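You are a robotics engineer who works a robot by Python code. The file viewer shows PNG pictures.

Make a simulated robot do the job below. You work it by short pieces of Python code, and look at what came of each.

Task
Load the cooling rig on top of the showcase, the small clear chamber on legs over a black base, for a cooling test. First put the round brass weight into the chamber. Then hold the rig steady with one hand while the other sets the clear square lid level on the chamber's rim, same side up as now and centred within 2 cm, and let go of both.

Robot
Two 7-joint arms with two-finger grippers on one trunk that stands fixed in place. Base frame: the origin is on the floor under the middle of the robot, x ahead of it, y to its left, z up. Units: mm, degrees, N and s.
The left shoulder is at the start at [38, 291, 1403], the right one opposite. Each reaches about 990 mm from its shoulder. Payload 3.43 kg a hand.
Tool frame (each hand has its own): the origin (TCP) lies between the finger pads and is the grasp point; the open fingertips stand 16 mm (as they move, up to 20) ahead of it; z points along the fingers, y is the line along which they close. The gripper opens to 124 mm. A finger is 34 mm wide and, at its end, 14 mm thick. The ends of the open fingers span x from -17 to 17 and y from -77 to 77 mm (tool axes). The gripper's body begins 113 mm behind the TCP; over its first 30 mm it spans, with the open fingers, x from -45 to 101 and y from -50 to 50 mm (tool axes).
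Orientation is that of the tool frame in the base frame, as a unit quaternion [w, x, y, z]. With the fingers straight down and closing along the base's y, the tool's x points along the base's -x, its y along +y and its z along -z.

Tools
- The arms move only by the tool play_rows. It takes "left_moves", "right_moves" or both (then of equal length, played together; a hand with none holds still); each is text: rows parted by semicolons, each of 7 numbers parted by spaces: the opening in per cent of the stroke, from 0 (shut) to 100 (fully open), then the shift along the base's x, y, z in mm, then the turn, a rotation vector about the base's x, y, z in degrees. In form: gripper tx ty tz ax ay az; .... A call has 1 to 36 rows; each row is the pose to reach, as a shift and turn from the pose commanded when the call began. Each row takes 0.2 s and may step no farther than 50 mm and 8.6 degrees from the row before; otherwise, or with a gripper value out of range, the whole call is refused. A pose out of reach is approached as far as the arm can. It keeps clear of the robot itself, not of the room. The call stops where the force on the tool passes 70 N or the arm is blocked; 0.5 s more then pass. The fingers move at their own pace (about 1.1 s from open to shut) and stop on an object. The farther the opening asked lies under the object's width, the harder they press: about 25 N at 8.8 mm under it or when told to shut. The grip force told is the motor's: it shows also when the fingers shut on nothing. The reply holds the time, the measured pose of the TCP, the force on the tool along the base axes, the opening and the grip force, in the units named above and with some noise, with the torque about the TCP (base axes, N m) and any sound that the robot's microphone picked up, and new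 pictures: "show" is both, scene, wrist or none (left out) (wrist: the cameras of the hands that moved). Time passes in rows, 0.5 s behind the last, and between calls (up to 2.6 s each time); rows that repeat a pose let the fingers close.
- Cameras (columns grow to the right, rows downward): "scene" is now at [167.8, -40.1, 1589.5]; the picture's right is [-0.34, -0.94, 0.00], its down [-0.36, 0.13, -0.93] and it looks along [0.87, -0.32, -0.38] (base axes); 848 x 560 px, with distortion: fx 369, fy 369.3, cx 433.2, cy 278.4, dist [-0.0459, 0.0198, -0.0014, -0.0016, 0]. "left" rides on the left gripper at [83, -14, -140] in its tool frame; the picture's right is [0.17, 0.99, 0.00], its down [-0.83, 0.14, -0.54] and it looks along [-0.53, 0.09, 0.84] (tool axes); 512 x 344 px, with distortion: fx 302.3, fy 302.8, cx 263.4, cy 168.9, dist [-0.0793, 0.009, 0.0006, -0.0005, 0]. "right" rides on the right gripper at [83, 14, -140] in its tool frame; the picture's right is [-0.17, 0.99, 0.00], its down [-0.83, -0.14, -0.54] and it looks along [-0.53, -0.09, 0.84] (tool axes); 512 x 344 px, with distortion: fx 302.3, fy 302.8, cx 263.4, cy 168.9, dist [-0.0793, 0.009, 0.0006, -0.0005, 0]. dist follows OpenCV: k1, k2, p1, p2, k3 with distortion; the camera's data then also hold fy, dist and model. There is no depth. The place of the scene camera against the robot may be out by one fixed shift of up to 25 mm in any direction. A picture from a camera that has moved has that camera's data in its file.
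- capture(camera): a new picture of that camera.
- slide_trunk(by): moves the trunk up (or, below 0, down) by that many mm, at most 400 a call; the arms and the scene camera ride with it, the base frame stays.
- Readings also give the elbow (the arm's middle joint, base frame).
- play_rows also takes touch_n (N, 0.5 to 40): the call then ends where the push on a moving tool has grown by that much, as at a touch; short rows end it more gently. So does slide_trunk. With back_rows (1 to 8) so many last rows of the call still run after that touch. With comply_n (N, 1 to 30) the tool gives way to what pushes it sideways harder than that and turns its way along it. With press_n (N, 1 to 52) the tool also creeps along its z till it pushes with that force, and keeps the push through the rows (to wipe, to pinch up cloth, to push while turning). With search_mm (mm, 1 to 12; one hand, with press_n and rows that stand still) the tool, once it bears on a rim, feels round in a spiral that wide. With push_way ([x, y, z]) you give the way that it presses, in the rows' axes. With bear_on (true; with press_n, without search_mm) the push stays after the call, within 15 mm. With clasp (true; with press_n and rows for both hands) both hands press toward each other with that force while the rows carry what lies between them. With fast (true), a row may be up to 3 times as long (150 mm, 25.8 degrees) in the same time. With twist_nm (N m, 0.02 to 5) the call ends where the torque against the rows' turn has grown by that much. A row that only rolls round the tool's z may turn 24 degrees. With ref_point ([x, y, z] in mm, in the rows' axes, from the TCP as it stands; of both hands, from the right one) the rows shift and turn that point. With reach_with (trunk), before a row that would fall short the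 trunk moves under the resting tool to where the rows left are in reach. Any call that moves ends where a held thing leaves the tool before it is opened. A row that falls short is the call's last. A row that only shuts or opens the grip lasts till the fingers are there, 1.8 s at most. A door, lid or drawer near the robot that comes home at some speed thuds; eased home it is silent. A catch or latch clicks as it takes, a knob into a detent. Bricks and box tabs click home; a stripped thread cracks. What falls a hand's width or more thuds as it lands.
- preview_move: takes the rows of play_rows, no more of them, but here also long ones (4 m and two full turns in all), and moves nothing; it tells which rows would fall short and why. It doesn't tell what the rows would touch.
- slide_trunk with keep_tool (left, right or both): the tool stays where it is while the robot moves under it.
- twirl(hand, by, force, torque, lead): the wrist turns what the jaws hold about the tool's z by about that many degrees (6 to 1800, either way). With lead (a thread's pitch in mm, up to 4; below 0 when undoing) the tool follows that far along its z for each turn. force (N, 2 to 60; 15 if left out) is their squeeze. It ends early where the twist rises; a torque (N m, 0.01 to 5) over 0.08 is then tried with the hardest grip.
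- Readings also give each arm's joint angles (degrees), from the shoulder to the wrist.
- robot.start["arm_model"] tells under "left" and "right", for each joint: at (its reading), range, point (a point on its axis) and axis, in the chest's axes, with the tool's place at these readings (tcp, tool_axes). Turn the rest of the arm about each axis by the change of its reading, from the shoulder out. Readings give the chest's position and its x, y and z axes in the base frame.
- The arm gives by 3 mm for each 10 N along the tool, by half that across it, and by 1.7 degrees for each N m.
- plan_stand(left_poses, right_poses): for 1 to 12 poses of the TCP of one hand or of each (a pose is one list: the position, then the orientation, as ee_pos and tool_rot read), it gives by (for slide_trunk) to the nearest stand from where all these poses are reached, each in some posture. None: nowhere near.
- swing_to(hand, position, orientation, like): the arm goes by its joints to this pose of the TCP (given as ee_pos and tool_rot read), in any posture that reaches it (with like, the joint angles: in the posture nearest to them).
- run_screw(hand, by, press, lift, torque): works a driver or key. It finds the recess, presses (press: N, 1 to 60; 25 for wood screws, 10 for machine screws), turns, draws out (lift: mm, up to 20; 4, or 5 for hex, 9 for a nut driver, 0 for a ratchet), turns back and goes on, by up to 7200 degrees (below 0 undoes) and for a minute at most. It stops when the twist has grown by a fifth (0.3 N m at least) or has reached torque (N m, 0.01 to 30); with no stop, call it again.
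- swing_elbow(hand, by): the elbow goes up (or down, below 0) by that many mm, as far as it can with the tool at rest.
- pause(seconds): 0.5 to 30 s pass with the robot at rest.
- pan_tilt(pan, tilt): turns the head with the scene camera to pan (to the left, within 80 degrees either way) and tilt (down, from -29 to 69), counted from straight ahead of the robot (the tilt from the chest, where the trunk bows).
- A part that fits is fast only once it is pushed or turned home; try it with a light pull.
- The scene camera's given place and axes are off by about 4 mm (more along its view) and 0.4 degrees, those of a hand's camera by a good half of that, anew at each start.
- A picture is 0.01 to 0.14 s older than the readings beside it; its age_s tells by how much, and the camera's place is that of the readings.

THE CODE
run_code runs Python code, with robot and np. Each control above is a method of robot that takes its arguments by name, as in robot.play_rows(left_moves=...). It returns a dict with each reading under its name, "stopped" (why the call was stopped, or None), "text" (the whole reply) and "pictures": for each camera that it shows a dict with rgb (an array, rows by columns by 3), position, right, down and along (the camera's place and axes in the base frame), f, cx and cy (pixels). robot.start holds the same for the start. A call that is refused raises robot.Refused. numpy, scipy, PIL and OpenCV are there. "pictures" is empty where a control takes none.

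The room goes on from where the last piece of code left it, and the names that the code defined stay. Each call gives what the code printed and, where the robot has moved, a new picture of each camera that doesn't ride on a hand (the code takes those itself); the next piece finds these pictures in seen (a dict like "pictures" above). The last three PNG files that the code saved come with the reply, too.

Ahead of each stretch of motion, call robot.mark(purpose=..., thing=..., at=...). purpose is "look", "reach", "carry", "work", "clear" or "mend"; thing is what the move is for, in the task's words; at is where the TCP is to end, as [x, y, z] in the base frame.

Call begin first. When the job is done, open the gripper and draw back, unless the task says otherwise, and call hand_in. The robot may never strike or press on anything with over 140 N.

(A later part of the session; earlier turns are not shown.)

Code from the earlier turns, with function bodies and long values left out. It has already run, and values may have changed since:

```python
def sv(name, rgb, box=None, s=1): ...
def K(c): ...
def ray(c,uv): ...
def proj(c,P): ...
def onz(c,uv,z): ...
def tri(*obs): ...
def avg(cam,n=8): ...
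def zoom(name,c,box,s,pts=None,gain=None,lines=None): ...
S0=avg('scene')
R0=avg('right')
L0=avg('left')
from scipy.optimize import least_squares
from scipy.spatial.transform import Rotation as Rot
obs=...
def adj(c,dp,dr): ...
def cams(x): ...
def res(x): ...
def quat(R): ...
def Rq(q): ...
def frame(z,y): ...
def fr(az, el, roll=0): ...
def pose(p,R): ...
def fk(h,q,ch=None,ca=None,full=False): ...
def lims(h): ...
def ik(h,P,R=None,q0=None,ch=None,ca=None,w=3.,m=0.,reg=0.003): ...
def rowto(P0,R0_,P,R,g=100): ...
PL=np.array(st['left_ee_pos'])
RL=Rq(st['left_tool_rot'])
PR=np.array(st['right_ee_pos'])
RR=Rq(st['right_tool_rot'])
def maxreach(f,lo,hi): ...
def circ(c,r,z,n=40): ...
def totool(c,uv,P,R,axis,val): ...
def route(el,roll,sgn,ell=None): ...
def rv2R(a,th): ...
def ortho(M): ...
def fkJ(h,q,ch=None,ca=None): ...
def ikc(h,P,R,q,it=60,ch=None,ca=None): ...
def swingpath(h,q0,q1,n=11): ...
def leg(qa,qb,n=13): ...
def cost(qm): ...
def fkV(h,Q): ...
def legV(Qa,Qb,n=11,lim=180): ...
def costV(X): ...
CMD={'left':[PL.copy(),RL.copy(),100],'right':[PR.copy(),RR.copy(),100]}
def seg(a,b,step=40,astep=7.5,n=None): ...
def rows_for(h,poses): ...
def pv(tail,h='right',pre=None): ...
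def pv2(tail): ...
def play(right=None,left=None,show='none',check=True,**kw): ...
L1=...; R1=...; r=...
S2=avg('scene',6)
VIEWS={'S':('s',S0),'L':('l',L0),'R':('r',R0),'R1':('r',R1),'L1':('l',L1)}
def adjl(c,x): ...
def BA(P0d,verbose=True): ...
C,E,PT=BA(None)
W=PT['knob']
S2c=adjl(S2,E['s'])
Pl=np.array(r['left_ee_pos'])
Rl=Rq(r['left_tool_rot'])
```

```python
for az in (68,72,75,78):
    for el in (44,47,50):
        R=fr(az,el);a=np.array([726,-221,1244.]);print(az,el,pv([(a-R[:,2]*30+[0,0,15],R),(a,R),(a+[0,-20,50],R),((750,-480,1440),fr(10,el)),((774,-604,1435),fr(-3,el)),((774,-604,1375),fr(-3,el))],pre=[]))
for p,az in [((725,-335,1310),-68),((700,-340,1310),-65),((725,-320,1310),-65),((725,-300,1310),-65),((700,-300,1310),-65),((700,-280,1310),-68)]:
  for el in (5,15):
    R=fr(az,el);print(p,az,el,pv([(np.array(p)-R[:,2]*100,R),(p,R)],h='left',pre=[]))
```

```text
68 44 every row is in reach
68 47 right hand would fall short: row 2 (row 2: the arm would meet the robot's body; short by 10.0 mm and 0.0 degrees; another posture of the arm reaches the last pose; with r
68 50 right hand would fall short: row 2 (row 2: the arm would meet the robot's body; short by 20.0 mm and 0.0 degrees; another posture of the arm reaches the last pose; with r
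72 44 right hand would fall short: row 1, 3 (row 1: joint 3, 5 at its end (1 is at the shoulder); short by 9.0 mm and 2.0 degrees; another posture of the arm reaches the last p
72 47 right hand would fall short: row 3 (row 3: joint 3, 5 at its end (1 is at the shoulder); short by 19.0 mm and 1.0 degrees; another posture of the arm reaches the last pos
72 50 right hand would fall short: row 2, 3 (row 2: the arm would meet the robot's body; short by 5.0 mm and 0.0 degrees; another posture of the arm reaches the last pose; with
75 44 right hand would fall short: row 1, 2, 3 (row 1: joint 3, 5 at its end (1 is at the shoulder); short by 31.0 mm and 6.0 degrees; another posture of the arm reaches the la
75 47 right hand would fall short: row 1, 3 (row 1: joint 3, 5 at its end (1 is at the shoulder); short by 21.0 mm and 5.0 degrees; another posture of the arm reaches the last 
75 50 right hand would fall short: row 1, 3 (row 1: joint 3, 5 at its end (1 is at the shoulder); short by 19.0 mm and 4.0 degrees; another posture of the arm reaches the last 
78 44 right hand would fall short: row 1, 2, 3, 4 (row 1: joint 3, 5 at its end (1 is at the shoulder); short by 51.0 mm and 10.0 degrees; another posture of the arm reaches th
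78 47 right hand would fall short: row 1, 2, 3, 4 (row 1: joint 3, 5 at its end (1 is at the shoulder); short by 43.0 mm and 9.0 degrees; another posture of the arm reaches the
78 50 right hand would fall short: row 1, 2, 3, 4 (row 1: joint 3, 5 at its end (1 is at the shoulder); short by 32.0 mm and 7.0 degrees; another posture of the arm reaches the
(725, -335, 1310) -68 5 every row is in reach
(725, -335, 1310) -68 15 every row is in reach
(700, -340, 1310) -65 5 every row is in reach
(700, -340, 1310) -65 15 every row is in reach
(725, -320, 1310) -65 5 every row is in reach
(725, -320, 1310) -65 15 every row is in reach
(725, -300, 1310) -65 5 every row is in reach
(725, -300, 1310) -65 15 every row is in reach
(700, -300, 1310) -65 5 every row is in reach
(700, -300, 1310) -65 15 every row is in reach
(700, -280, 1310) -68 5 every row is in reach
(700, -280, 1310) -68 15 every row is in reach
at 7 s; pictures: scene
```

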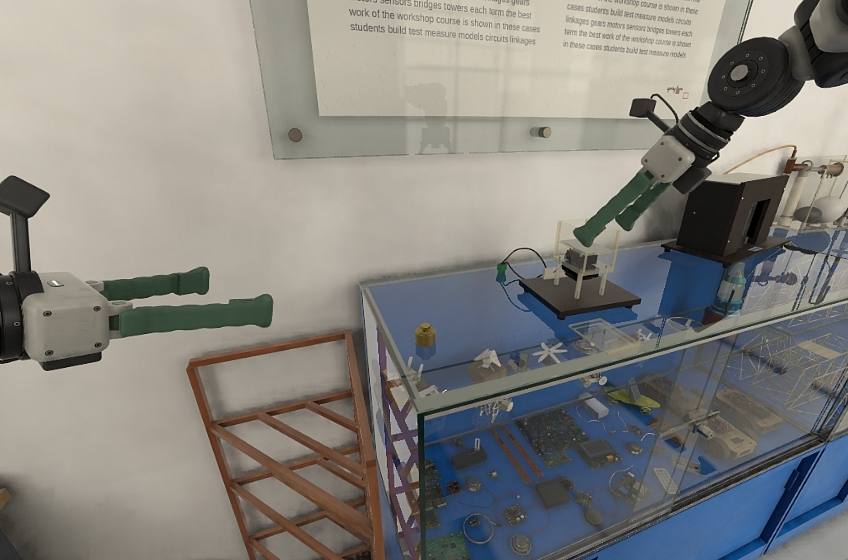

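```python
for el in (36,40,42):
  for az in (56,60,63,66):
    R=fr(az,el);a=np.array([726,-221,1244.]);print(az,el,pv([(a-R[:,2]*30+[0,0,15],R),(a,R),(a+[0,8,-5],R),(a+[0,-20,50],R),((750,-480,1440),fr(10,el)),((774,-604,1435),fr(-3,el)),((774,-604,1375),fr(-3,el))],pre=[]))
```

```text
56 36 right hand would fall short: row 2, 3, 4 (row 2: the arm would meet the robot's body; short by 24.0 mm and 0.0 degrees; another posture of the arm reaches the last pose; 
60 36 right hand would fall short: row 2, 3 (row 2: the arm would meet the robot's body; short by 7.0 mm and 0.0 degrees; another posture of the arm reaches the last pose; with
63 36 right hand would fall short: row 3 (row 3: the arm would meet the robot's body; short by 7.0 mm and 0.0 degrees; another posture of the arm reaches the last pose; with re
66 36 every row is in reach
56 40 right hand would fall short: row 2, 3, 4 (row 2: the arm would meet the robot's body; short by 38.0 mm and 0.0 degrees; another posture of the arm reaches the last pose; 
60 40 right hand would fall short: row 2, 3, 4 (row 2: the arm would meet the robot's body; short by 20.0 mm and 0.0 degrees; another posture of the arm reaches the last pose; 
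63 40 right hand would fall short: row 2, 3 (row 2: the arm would meet the robot's body; short by 7.0 mm and 0.0 degrees; another posture of the arm reaches the last pose; with
66 40 right hand would fall short: row 3 (row 3: the arm would meet the robot's body; short by 7.0 mm and 0.0 degrees; another posture of the arm reaches the last pose; with re
56 42 right hand would fall short: row 1, 2, 3, 4 (row 1: the arm would meet the robot's body; short by 7.0 mm and 1.0 degrees; another posture of the arm reaches the last pose
60 42 right hand would fall short: row 2, 3, 4 (row 2: the arm would meet the robot's body; short by 26.0 mm and 0.0 degrees; another posture of the arm reaches the last pose; 
63 42 right hand would fall short: row 2, 3 (row 2: the arm would meet the robot's body; short by 14.0 mm and 0.0 degrees; another posture of the arm reaches the last pose; wit
66 42 right hand would fall short: row 3 (row 3: the arm would meet the robot's body; short by 10.0 mm and 0.0 degrees; another posture of the arm reaches the last pose; with r
at 7 s; pictures: scene
```

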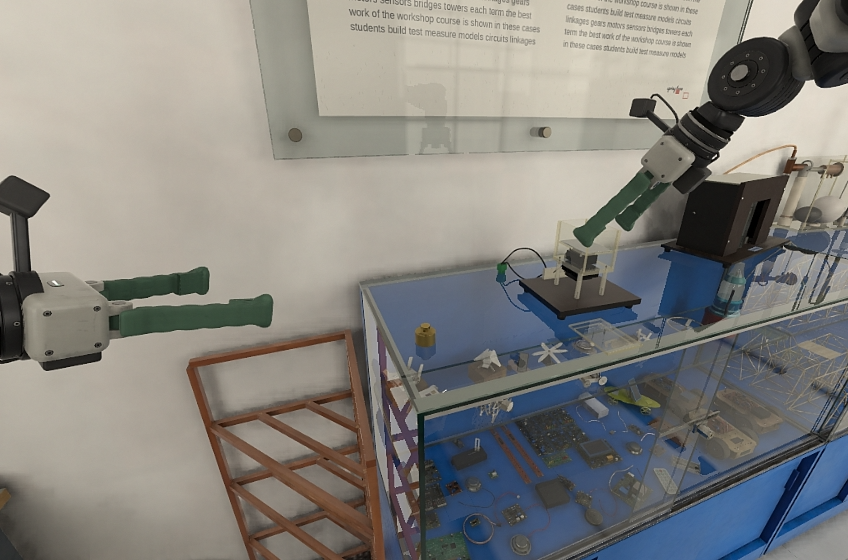

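```python
Rw=fr(68,38);hz=np.array([np.cos(np.radians(68)),np.sin(np.radians(68)),0])
G=np.array([W[0],W[1],1245.5])-1.5*hz
print(CMD['right'][0],r['right_ee_pos'],CMD['left'][0],r['left_ee_pos'])
pp=seg(CMD['right'],(G-18*hz+[0,0,20],Rw,32),step=30,astep=5)
robot.mark(purpose='reach',thing='round brass weight',at=G.round().tolist())
r=play(right=pp)
def look(n=5):
    return adjl(avg('scene',n),E['s']),adjl(avg('left',n),E['l']),adjl(avg('right',n),E['r'])
if r:
    print(CMD['right'][0])
    Sa,La,Ra=look()
    wl=lambda c,W=W:[proj(c,circ(W,r_,z)) for r_,z in [(9,W[2]),(18.5,W[2]-12),(18.5,W[2]-33.5)]]
    zoom('a.png',Ra,(150,30,390,240),4,lines=wl(Ra));zoom('b.png',La,(250,40,340,140),9,lines=wl(La));zoom('c.png',Sa,(390,270,490,360),9,lines=wl(Sa))
```

```text
[ 620. -500. 1420.] [616.8, -498.5, 1421.6] [ 600.   60. 1400.] [598.5, 59.3, 1397.4]
clock: 9.3
left_ee_pos: [599.5, 58.5, 1396.6]
left_tool_rot: [0.281, 0.704, -0.366, 0.539]
left_wrist_force: [0.0, -0.2, 0.0]
left_moment: [-0.01, 0.01, 0.02]
left_finger_gap: 123.9
left_finger_force: 0.1
left_joint angles: [140.3, 45.9, -122.2, 119.3, -2.0, -8.6, -69.3]
left_elbow: [284.5, 549.1, 1551.4]
right_ee_pos: [720.8, -238.1, 1263.5]
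right_tool_rot: [-0.245, 0.747, 0.502, 0.362]
right_wrist_force: [0.1, -0.4, 0.1]
right_moment: [0.06, 0.0, 0.04]
right_finger_gap: 39.9
right_finger_force: 0.0
right_joint angles: [132.4, 5.7, 147.8, 59.0, 82.9, 10.0, -28.8]
right_elbow: [390.9, -345.9, 1549.7]
right joints allow a turn about the tool's z of: [200.0, -140.0]
trunk travel left (down, up): [-548.0, 43.0]
chest position: [20.5, -0.0, 1408.8]
chest axes: [[0.9627, 0.0, -0.2706], [0.0, 1.0, 0.0002], [0.2706, -0.0002, 0.9627]]
head pan, tilt: [-20.1, 22.3]
[ 719.0313419  -239.08661644 1265.5       ]
at 9 s; pictures: scene, a.png, b.png, c.png
```

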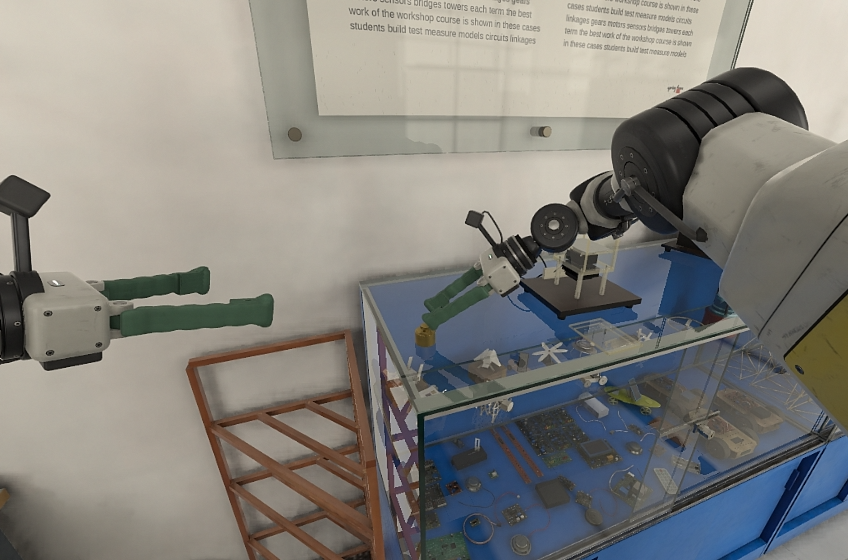

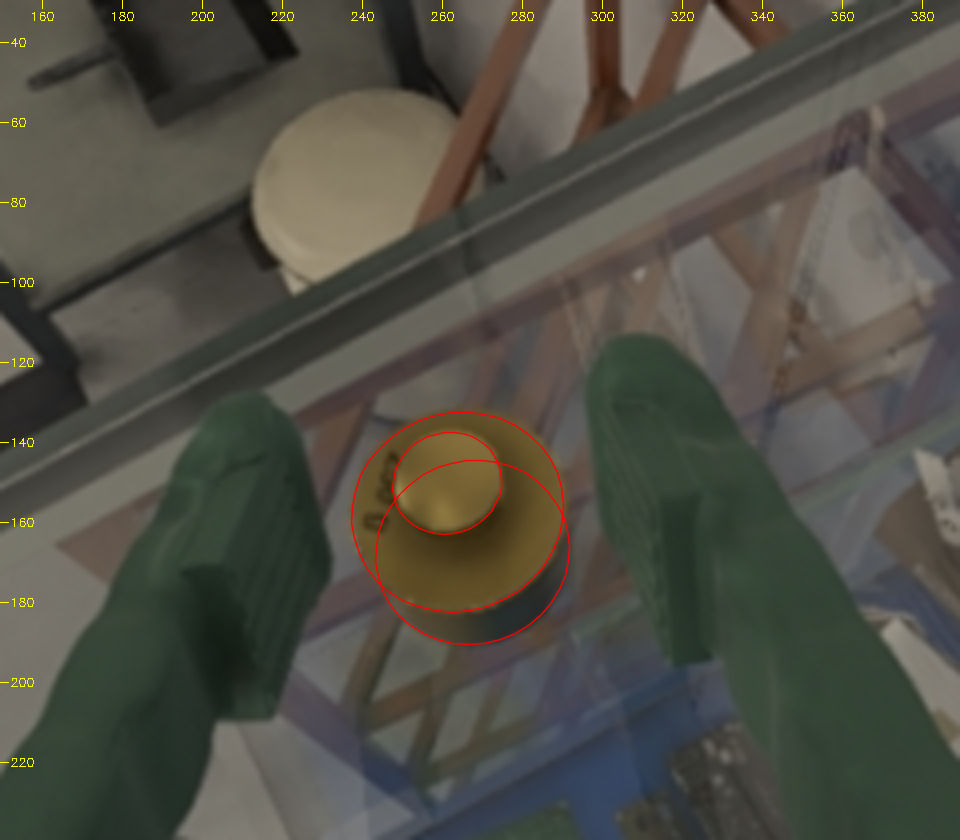

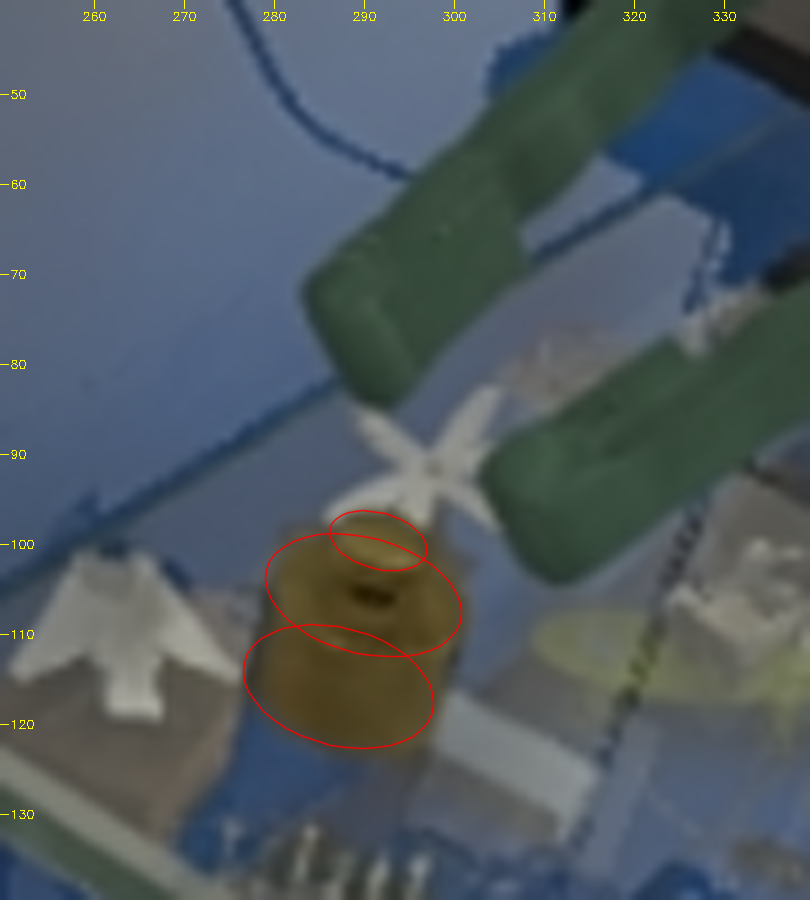

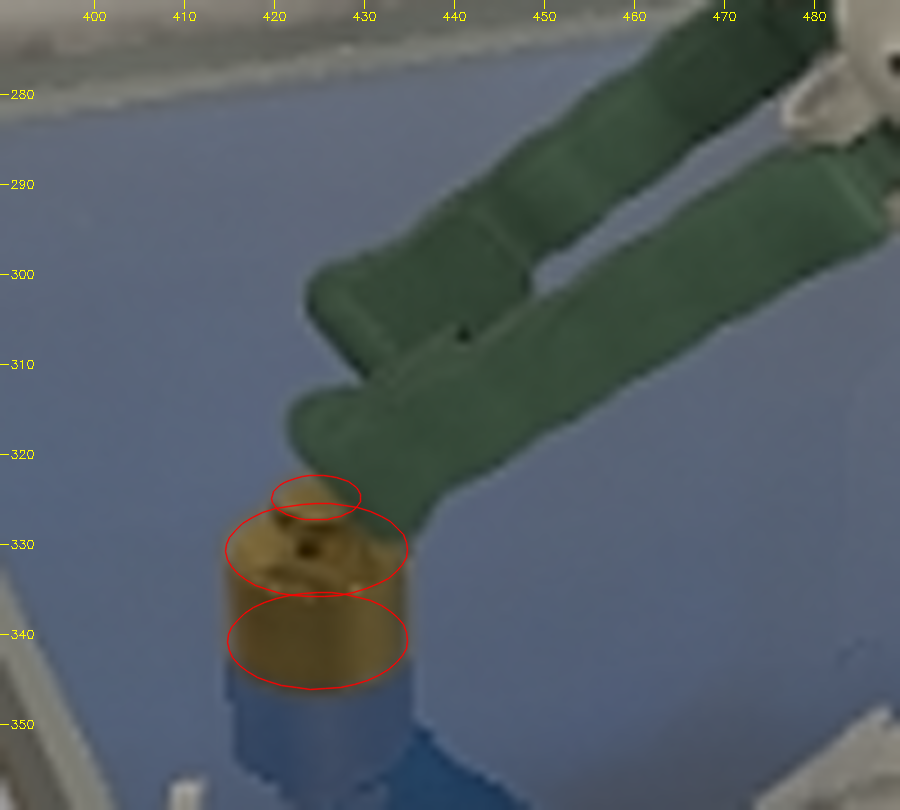

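```python
MOUNT={'right':(np.array([83,14,-140.]),None),'left':(np.array([83,-14,-140.]),None)}
for h,c,P,R in (('right',R0,PR,RR),('left',L0,PL,RL)):
    MOUNT[h]=(MOUNT[h][0],R.T@ortho(np.array([c['right'],c['down'],c['along']]).T));print(h,R.T@(c['position']-P))
def tcp_from(h,c):
    R=ortho(np.array([c['right'],c['down'],c['along']]).T)@MOUNT[h][1].T
    return c['position']-R@MOUNT[h][0],R
cr=avg('right',10);Pm,Rm=tcp_from('right',cr);print(Pm,np.degrees(Rot.from_matrix(Rm@Rw.T).as_rotvec()))
print([robot.capture(camera='right')['pictures']['right']['position'] for i in range(4)])
for n,a,b in [('near low',(311.5,100.3),(433.3,325.5)),('near up',(307,92.5),(425.7,317)),('far up',(287,73.3),(427.3,303)),('knob',(292,99.4),(424.5,325))]:
    p,e=tri((La,a),(Sa,b));print(n,p,e,(Rm.T@(p-Pm)).round(1))
print(tri((Ra,(261.3,149.8)),(La,(292,99.4))),onz(Ra,(261.3,149.8),1233.5))
```

```text
right [  81.7   12.4 -139.8]
left [  80.4  -14.4 -139.5]
[ 721.59888717 -239.17420877 1262.77906062] [-0.00211185  0.13360586 -0.14118223]
[array([ 712.6, -299.3, 1414.4]), array([ 712.6, -299.3, 1414.4]), array([ 712.6, -299.3, 1414.4]), array([ 712.6, -299.3, 1414.4])]
near low [ 694.9 -226.3 1247.7] [0.1, 0.1] [-10.8 -29.5  10.8]
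near up [ 701.4 -214.8 1263.5] [0.1, 0.1] [  9.7 -27.9  11.4]
far up [ 753.6 -235.8 1262.8] [0.4, 0.4] [ 9.4 28.4 11.9]
knob [ 725.4 -220.5 1234.1] [0.4, 0.4] [-11.   -3.5  32.4]
(array([ 726.1, -221.2, 1234.1]), [0.3, 0.3]) [ 726.49884398 -220.81242737 1233.5       ]
at 9 s; pictures: none, as the robot has not moved
```

```python
off=np.array(r['right_ee_pos'])-CMD['right'][0];print(off)
G=np.array([726.2,-221.2,1246.])
tg=G-off*0.8
r=play(right=seg(CMD['right'],(tg,Rw,26),step=7),touch_n=4)
if r and not r['stopped'] and np.linalg.norm(np.array(r['right_ee_pos'])-G)<2.5:
    r=play(right=[(CMD['right'][0],Rw,0)]*2)
Sa,La,Ra=look()
zoom('a.png',Ra,(150,30,390,240),4,lines=wl(Ra));zoom('b.png',La,(250,40,340,140),9,gain=1.5);zoom('c.png',Sa,(390,270,490,360),9,gain=1.5)
```

```text
[ 1.7686581   0.98661644 -2.        ]
clock: 10.8
left_ee_pos: [597.6, 59.4, 1396.5]
left_tool_rot: [0.281, 0.704, -0.366, 0.54]
left_wrist_force: [0.2, -0.3, -1.3]
left_moment: [-0.04, -0.02, -0.02]
left_finger_gap: 123.9
left_finger_force: 0.1
left_joint angles: [140.2, 45.9, -122.2, 119.3, -2.0, -8.5, -69.3]
left_elbow: [284.3, 550.0, 1550.9]
right_ee_pos: [725.2, -220.7, 1248.3]
right_tool_rot: [-0.246, 0.746, 0.502, 0.361]
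right_wrist_force: [-0.3, -0.1, -0.6]
right_moment: [-0.01, -0.02, -0.03]
right_finger_gap: 34.1
right_finger_force: 0.1
right_joint angles: [130.6, 3.9, 147.8, 58.6, 81.8, 7.8, -28.7]
right_elbow: [395.2, -333.7, 1539.9]
right joints allow a turn about the tool's z of: [200.0, 0.0]
trunk travel left (down, up): [-548.0, 43.0]
chest position: [18.8, -0.2, 1409.5]
chest axes: [[0.9628, 0.0, -0.2701], [0.0, 1.0, 0.0], [0.2701, 0.0, 0.9628]]
head pan, tilt: [-20.1, 22.3]
at 11 s; pictures: scene, a.png, b.png, c.png
```

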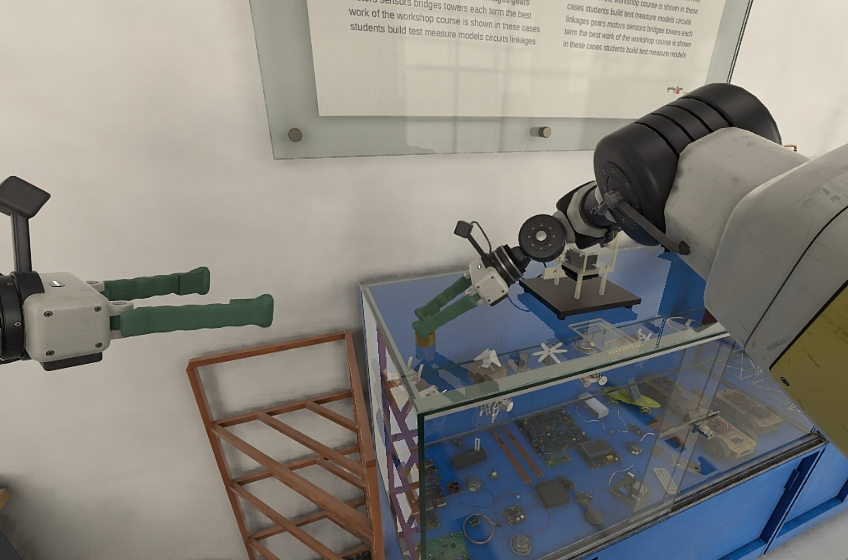

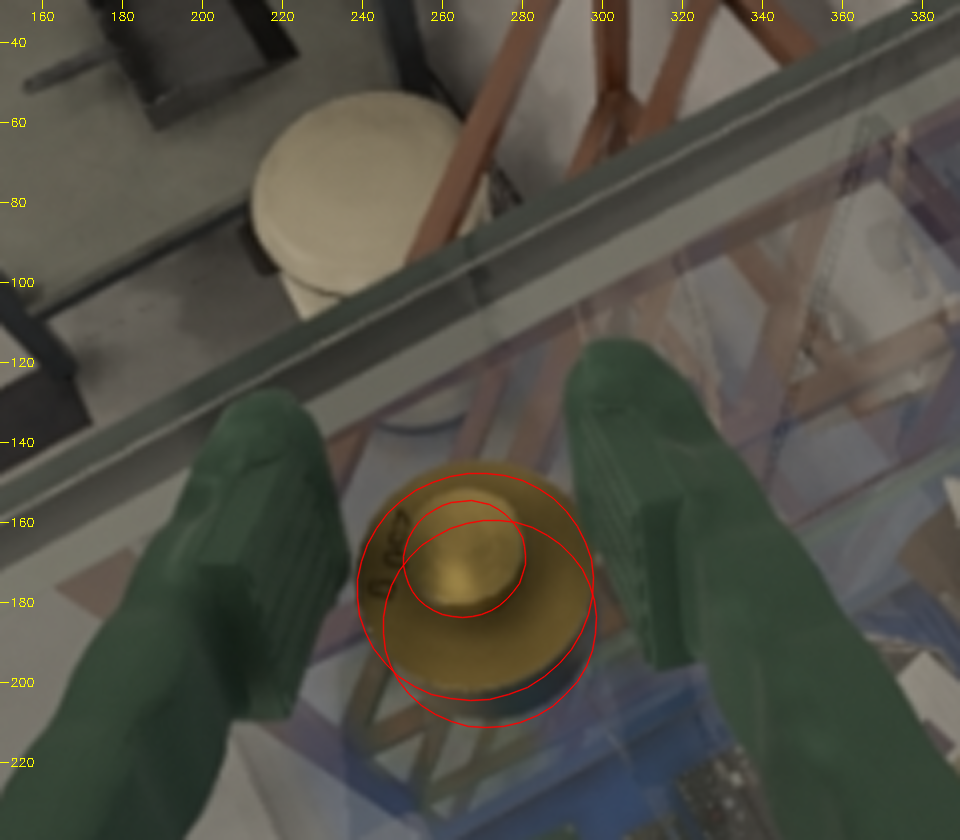

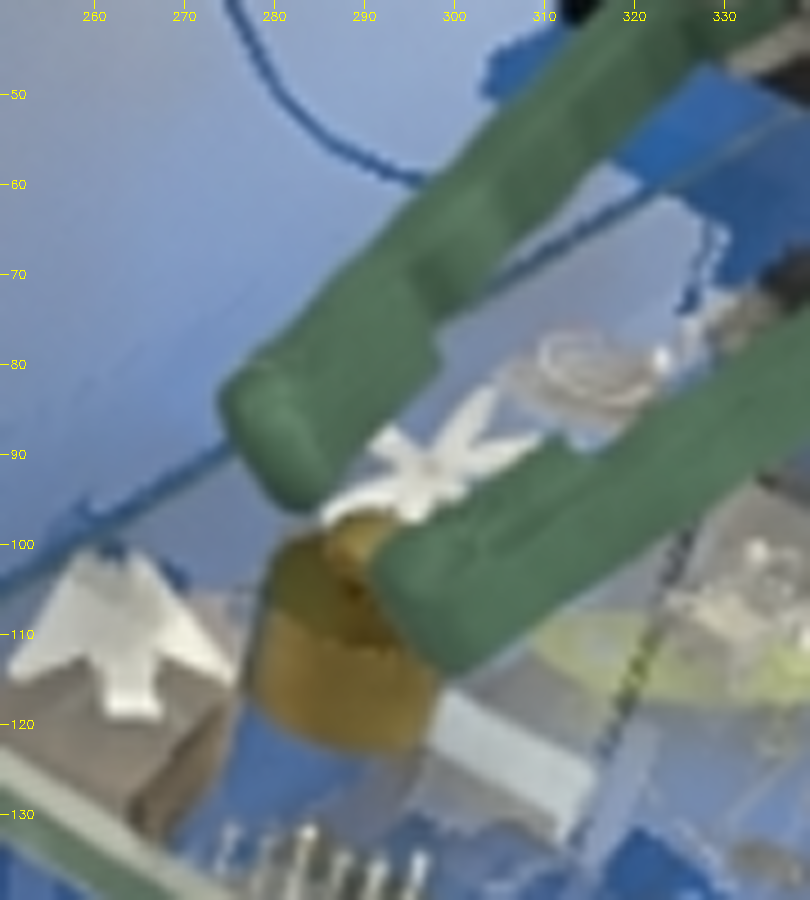

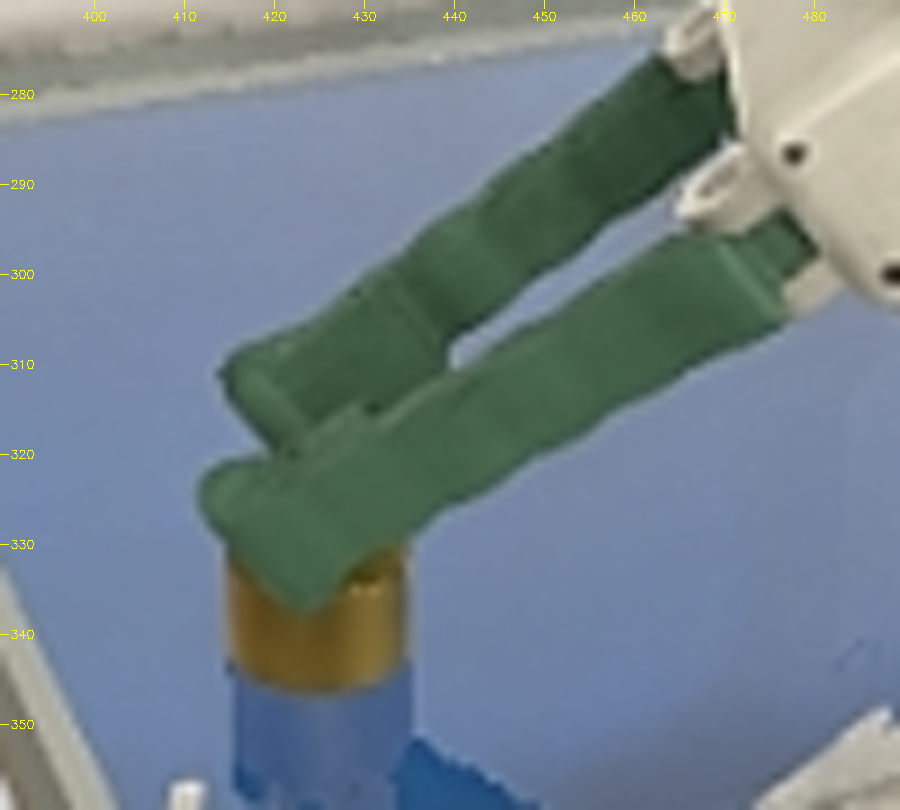

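```python
G=np.array([725.8,-221.3,1245.7])
r=play(right=[(G,Rw,22),(G,Rw,0),(G,Rw,0)])
Sa,La,Ra=look()
zoom('a.png',Ra,(150,30,390,240),4);zoom('b.png',La,(250,40,340,140),9,gain=1.5);zoom('c.png',Sa,(390,270,490,360),9,gain=1.5)
```

```text
clock: 11.9
left_ee_pos: [597.8, 59.4, 1396.3]
left_tool_rot: [0.282, 0.704, -0.366, 0.54]
left_wrist_force: [-0.3, 0.4, 0.8]
left_mean force: [0.06, -0.48, -0.16]
left_moment: [-0.02, 0.0, 0.0]
left_finger_gap: 123.9
left_finger_force: 0.1
left_joint angles: [140.2, 45.9, -122.2, 119.3, -2.0, -8.5, -69.4]
left_elbow: [284.3, 550.0, 1550.9]
right_ee_pos: [725.3, -221.7, 1246.1]
right_tool_rot: [-0.245, 0.747, 0.502, 0.362]
right_wrist_force: [0.8, 0.7, 1.5]
right_mean force: [0.62, -0.09, 1.19]
right_moment: [0.03, 0.0, 0.0]
right_finger_gap: 17.5
right_finger_force: 24.8
right_joint angles: [130.2, 4.0, 147.8, 58.1, 81.8, 7.8, -28.5]
right_elbow: [398.7, -332.7, 1536.7]
right joints allow a turn about the tool's z of: [200.0, 0.0]
trunk travel left (down, up): [-548.0, 43.0]
chest position: [18.8, -0.1, 1409.5]
chest axes: [[0.9628, 0.0, -0.2701], [0.0, 1.0, -0.0001], [0.2701, 0.0001, 0.9628]]
head pan, tilt: [-20.1, 22.3]
at 12 s; pictures: scene, a.png, b.png, c.png
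```

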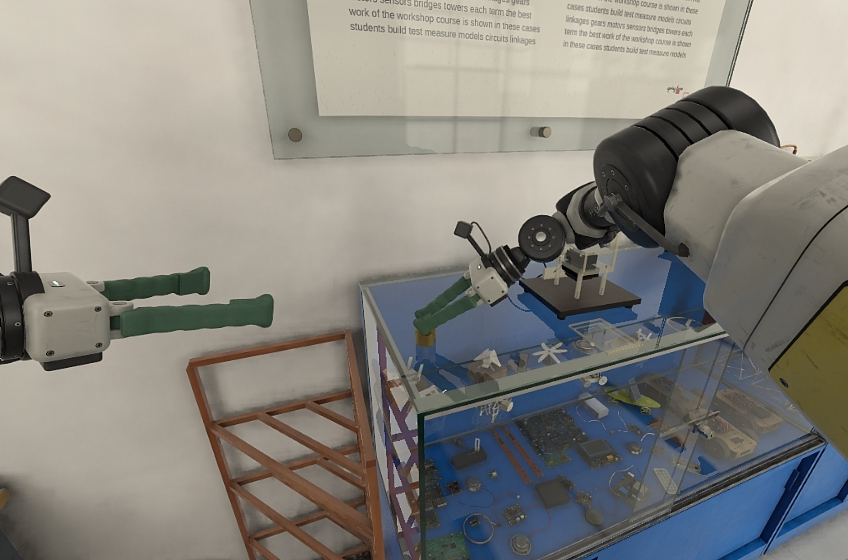

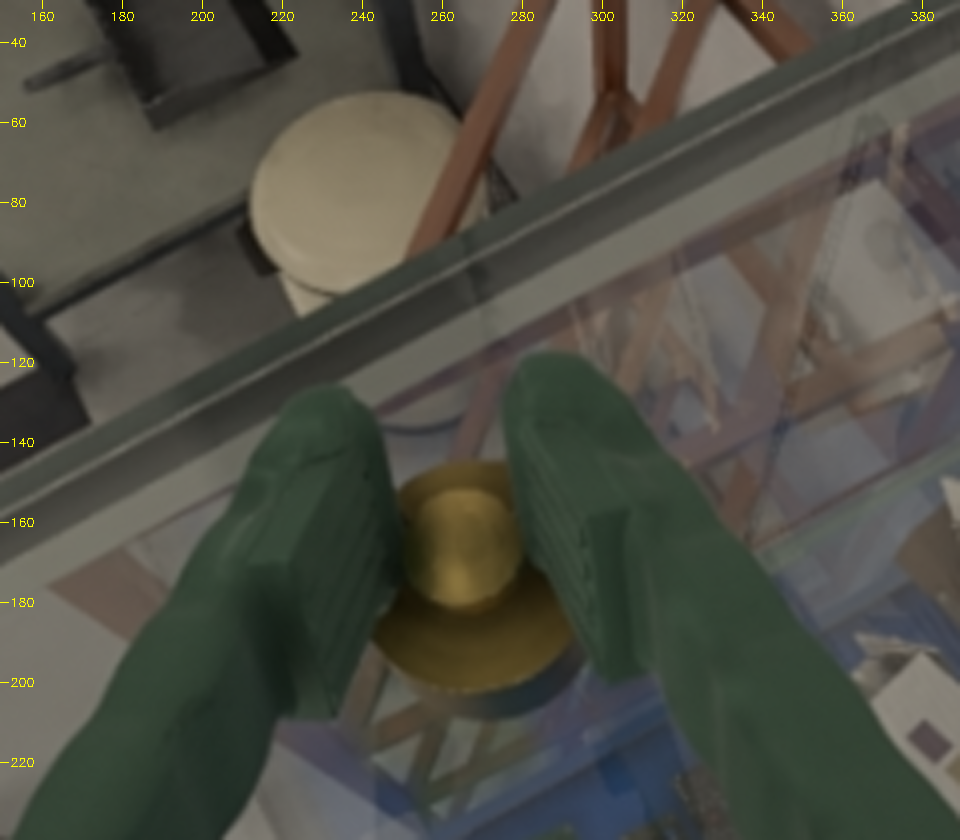

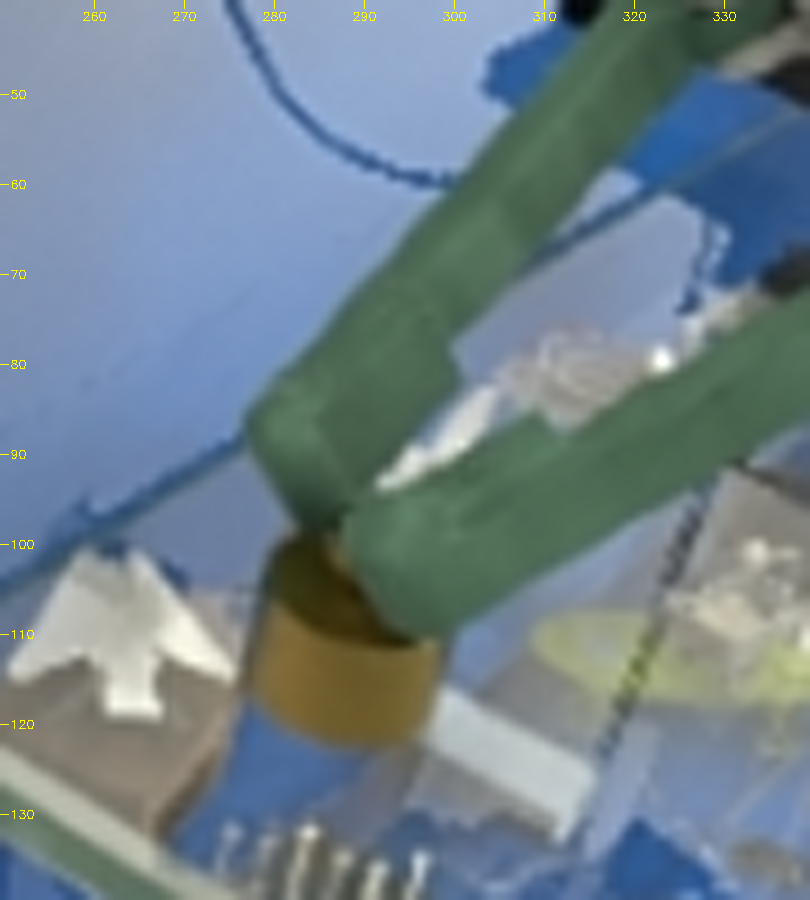

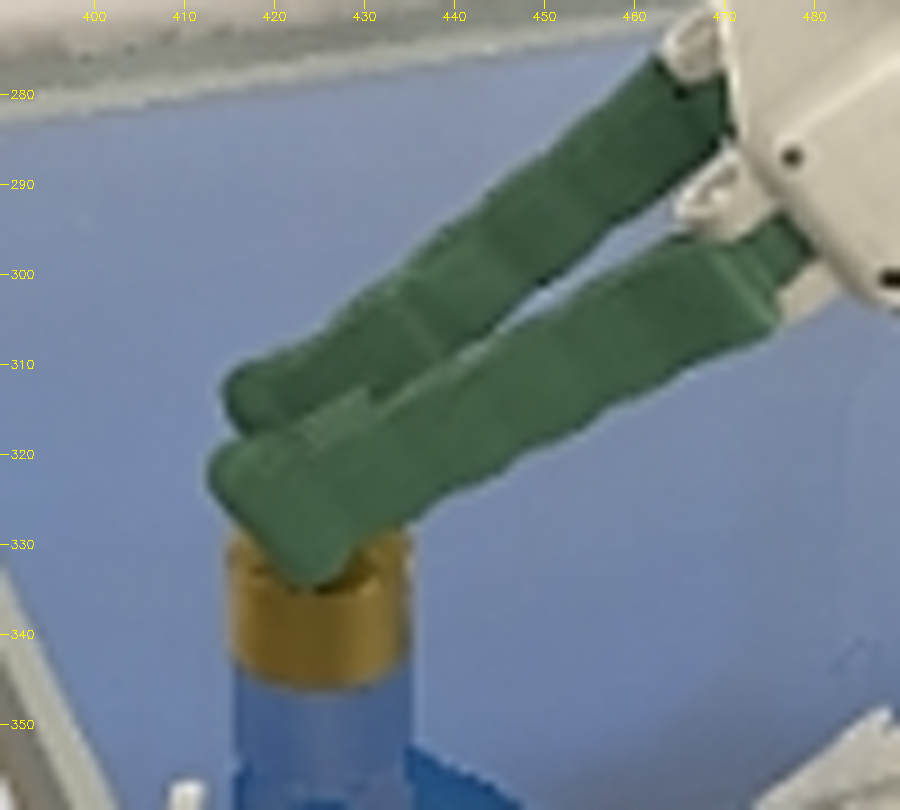

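```python
from scipy.interpolate import PchipInterpolator
def path(keys,step=30,astep=6,ease=True,nmin=2):
    # keys: (x,y,z,az,el,grip)
    k=np.array(keys,float);d=np.r_[0,np.cumsum(np.maximum(np.linalg.norm(np.diff(k[:,:3],axis=0),axis=1)/step,np.linalg.norm(np.diff(k[:,3:5],axis=0),axis=1)/astep))]
    f=PchipInterpolator(d,k);n=max(nmin,int(np.ceil(d[-1]*(1.25 if ease else 1))));s=np.linspace(0,1,n+1)[1:]
    if ease: s=0.25*s+0.75*(3*s**2-2*s**3)
    return [(v[:3],fr(v[3],v[4]),float(np.clip(v[5],0,100))) for v in f(s*d[-1])]
pp=path([(*G,68,38,0),(726,-232,1285,63,38,0),(735,-350,1390,40,38,0),(755,-480,1438,14,38,0),(773.5,-604.5,1438,-3.4,38,0)],step=28)
pp+=pp[-1:]
print(len(pp))
robot.mark(purpose='carry',thing='round brass weight',at=[774,-604,1377])
r=play(right=pp)
Sa,La,Ra=look()
def rect(c,yaw,a,b,z):
    Rz=Rot.from_euler('z',yaw,degrees=True).as_matrix()
    return np.array([[c[0],c[1],z]+Rz@[sx*a/2,sy*b/2,0] for sx,sy in [(-1,1),(-1,-1),(1,-1),(1,1),(-1,1)]])
CC=np.array([773.7,-604.5]);CY=-3.4
zoom('a.png',Ra,(130,40,400,290),4,lines=[proj(Ra,rect(CC,CY,106,80,1376))]);zoom('c.png',Sa,(510,140,680,320),5)
```

```text
22
clock: 16.8
left_ee_pos: [598.1, 59.3, 1396.5]
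left_tool_rot: [0.282, 0.704, -0.366, 0.54]
left_wrist_force: [-1.1, 0.1, 0.0]
left_moment: [0.03, 0.04, 0.0]
left_finger_gap: 123.9
left_finger_force: 0.1
left_joint angles: [140.1, 45.9, -122.2, 119.2, -2.0, -8.5, -69.4]
left_elbow: [284.3, 550.0, 1550.9]
right_ee_pos: [773.4, -605.1, 1439.7]
right_tool_rot: [0.013, 0.898, -0.026, 0.438]
right_wrist_force: [-0.3, -0.4, -2.3]
right_moment: [-0.01, -0.01, 0.01]
right_finger_gap: 17.5
right_finger_force: 24.4
right_joint angles: [147.6, 10.4, 125.5, 59.9, 53.2, 7.9, 16.0]
right_elbow: [327.6, -387.1, 1638.4]
right joints allow a turn about the tool's z of: [170.0, -360.0]
trunk travel left (down, up): [-548.0, 43.0]
chest position: [18.8, -0.3, 1409.7]
chest axes: [[0.963, 0.0, -0.2695], [0.0, 1.0, 0.0], [0.2695, 0.0, 0.963]]
head pan, tilt: [-20.1, 22.3]
at 17 s; pictures: scene, a.png, c.png
```

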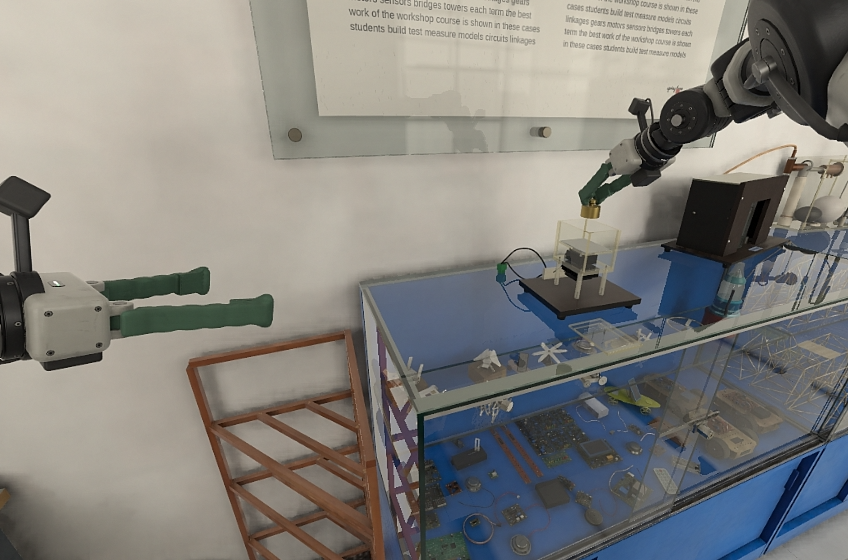

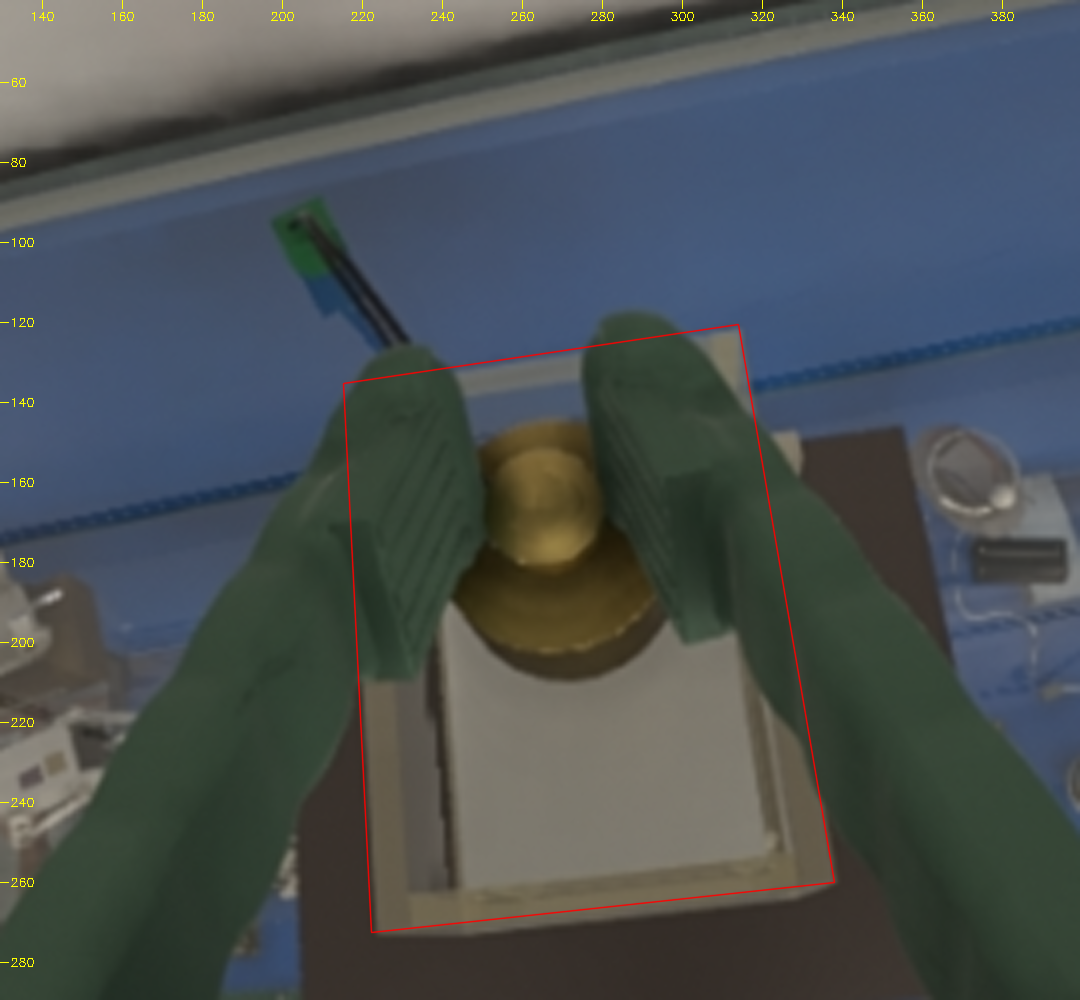

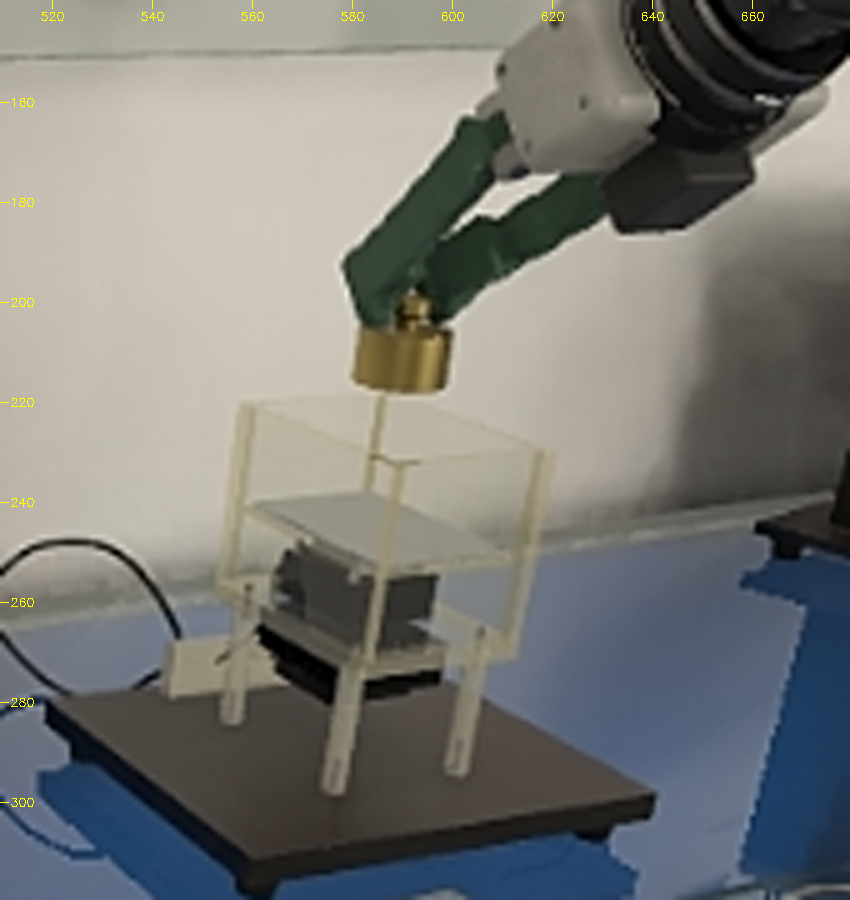

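```python
Rc=fr(-3.4,38);print(CMD['right'][0])
r=play(right=[((773.3,-604.4,z),Rc,0) for z in (1428,1412,1398,1390,1386)])
if not r['stopped'] and abs(r['right_wrist_force'][2]+2.3)<2:
    r=play(right=[((773.3,-604.4,z),Rc,0) for z in np.arange(1384,1373,-1.5)],touch_n=2.5)
Sa,La,Ra=look()
zoom('a.png',Ra,(130,40,400,340),3,lines=[proj(Ra,rect(CC,CY,106,80,1376))]);zoom('c.png',Sa,(530,180,650,300),8)
```

```text
[ 773.5 -604.5 1438. ]
clock: 18.0
left_ee_pos: [598.1, 59.3, 1396.5]
left_tool_rot: [0.282, 0.704, -0.366, 0.54]
left_wrist_force: [0.3, 0.9, -0.6]
left_moment: [-0.05, 0.04, 0.0]
left_finger_gap: 123.9
left_finger_force: 0.2
left_joint angles: [140.1, 45.9, -122.2, 119.3, -2.0, -8.5, -69.4]
left_elbow: [284.3, 550.0, 1550.9]
right_ee_pos: [774.4, -606.3, 1386.1]
right_tool_rot: [0.013, 0.898, -0.026, 0.439]
right_wrist_force: [-0.5, -0.6, -2.7]
right_moment: [0.01, -0.02, 0.03]
right_finger_gap: 17.5
right_finger_force: 24.8
right_joint angles: [144.1, 9.3, 125.5, 65.1, 51.9, 1.3, 13.0]
right_elbow: [345.4, -376.9, 1619.6]
right joints allow a turn about the tool's z of: [170.0, -180.0]
trunk travel left (down, up): [-548.0, 43.0]
chest position: [18.9, -0.3, 1409.7]
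chest axes: [[0.963, 0.0, -0.2696], [0.0, 1.0, 0.0001], [0.2696, -0.0001, 0.963]]
head pan, tilt: [-20.1, 22.3]
clock: 20.0
left_ee_pos: [599.3, 59.6, 1397.7]
left_tool_rot: [0.281, 0.704, -0.366, 0.539]
left_wrist_force: [-0.2, -0.8, -0.3]
left_moment: [0.01, -0.01, 0.02]
left_finger_gap: 123.9
left_finger_force: 0.0
left_joint angles: [140.1, 45.9, -122.2, 119.2, -2.0, -8.5, -69.4]
left_elbow: [284.3, 550.0, 1550.9]
right_ee_pos: [773.6, -605.2, 1377.5]
right_tool_rot: [0.012, 0.898, -0.025, 0.439]
right_wrist_force: [-0.2, -1.0, -1.9]
right_moment: [0.02, 0.01, 0.0]
right_finger_gap: 17.5
right_finger_force: 25.4
right_joint angles: [143.5, 9.0, 125.4, 66.1, 51.8, 0.3, 12.6]
right_elbow: [343.3, -377.9, 1620.5]
right joints allow a turn about the tool's z of: [170.0, -170.0]
trunk travel left (down, up): [-548.0, 42.0]
chest position: [18.9, -0.3, 1409.7]
chest axes: [[0.9629, 0.0, -0.2697], [0.0, 1.0, 0.0001], [0.2697, -0.0001, 0.9629]]
head pan, tilt: [-20.1, 22.3]
stopped in row 8 (right hand): the force on the tool changed by as much as was asked; the commanded pose now lies on the row's line, as far along as the tool got
at 20 s; pictures: scene, a.png, c.png
```

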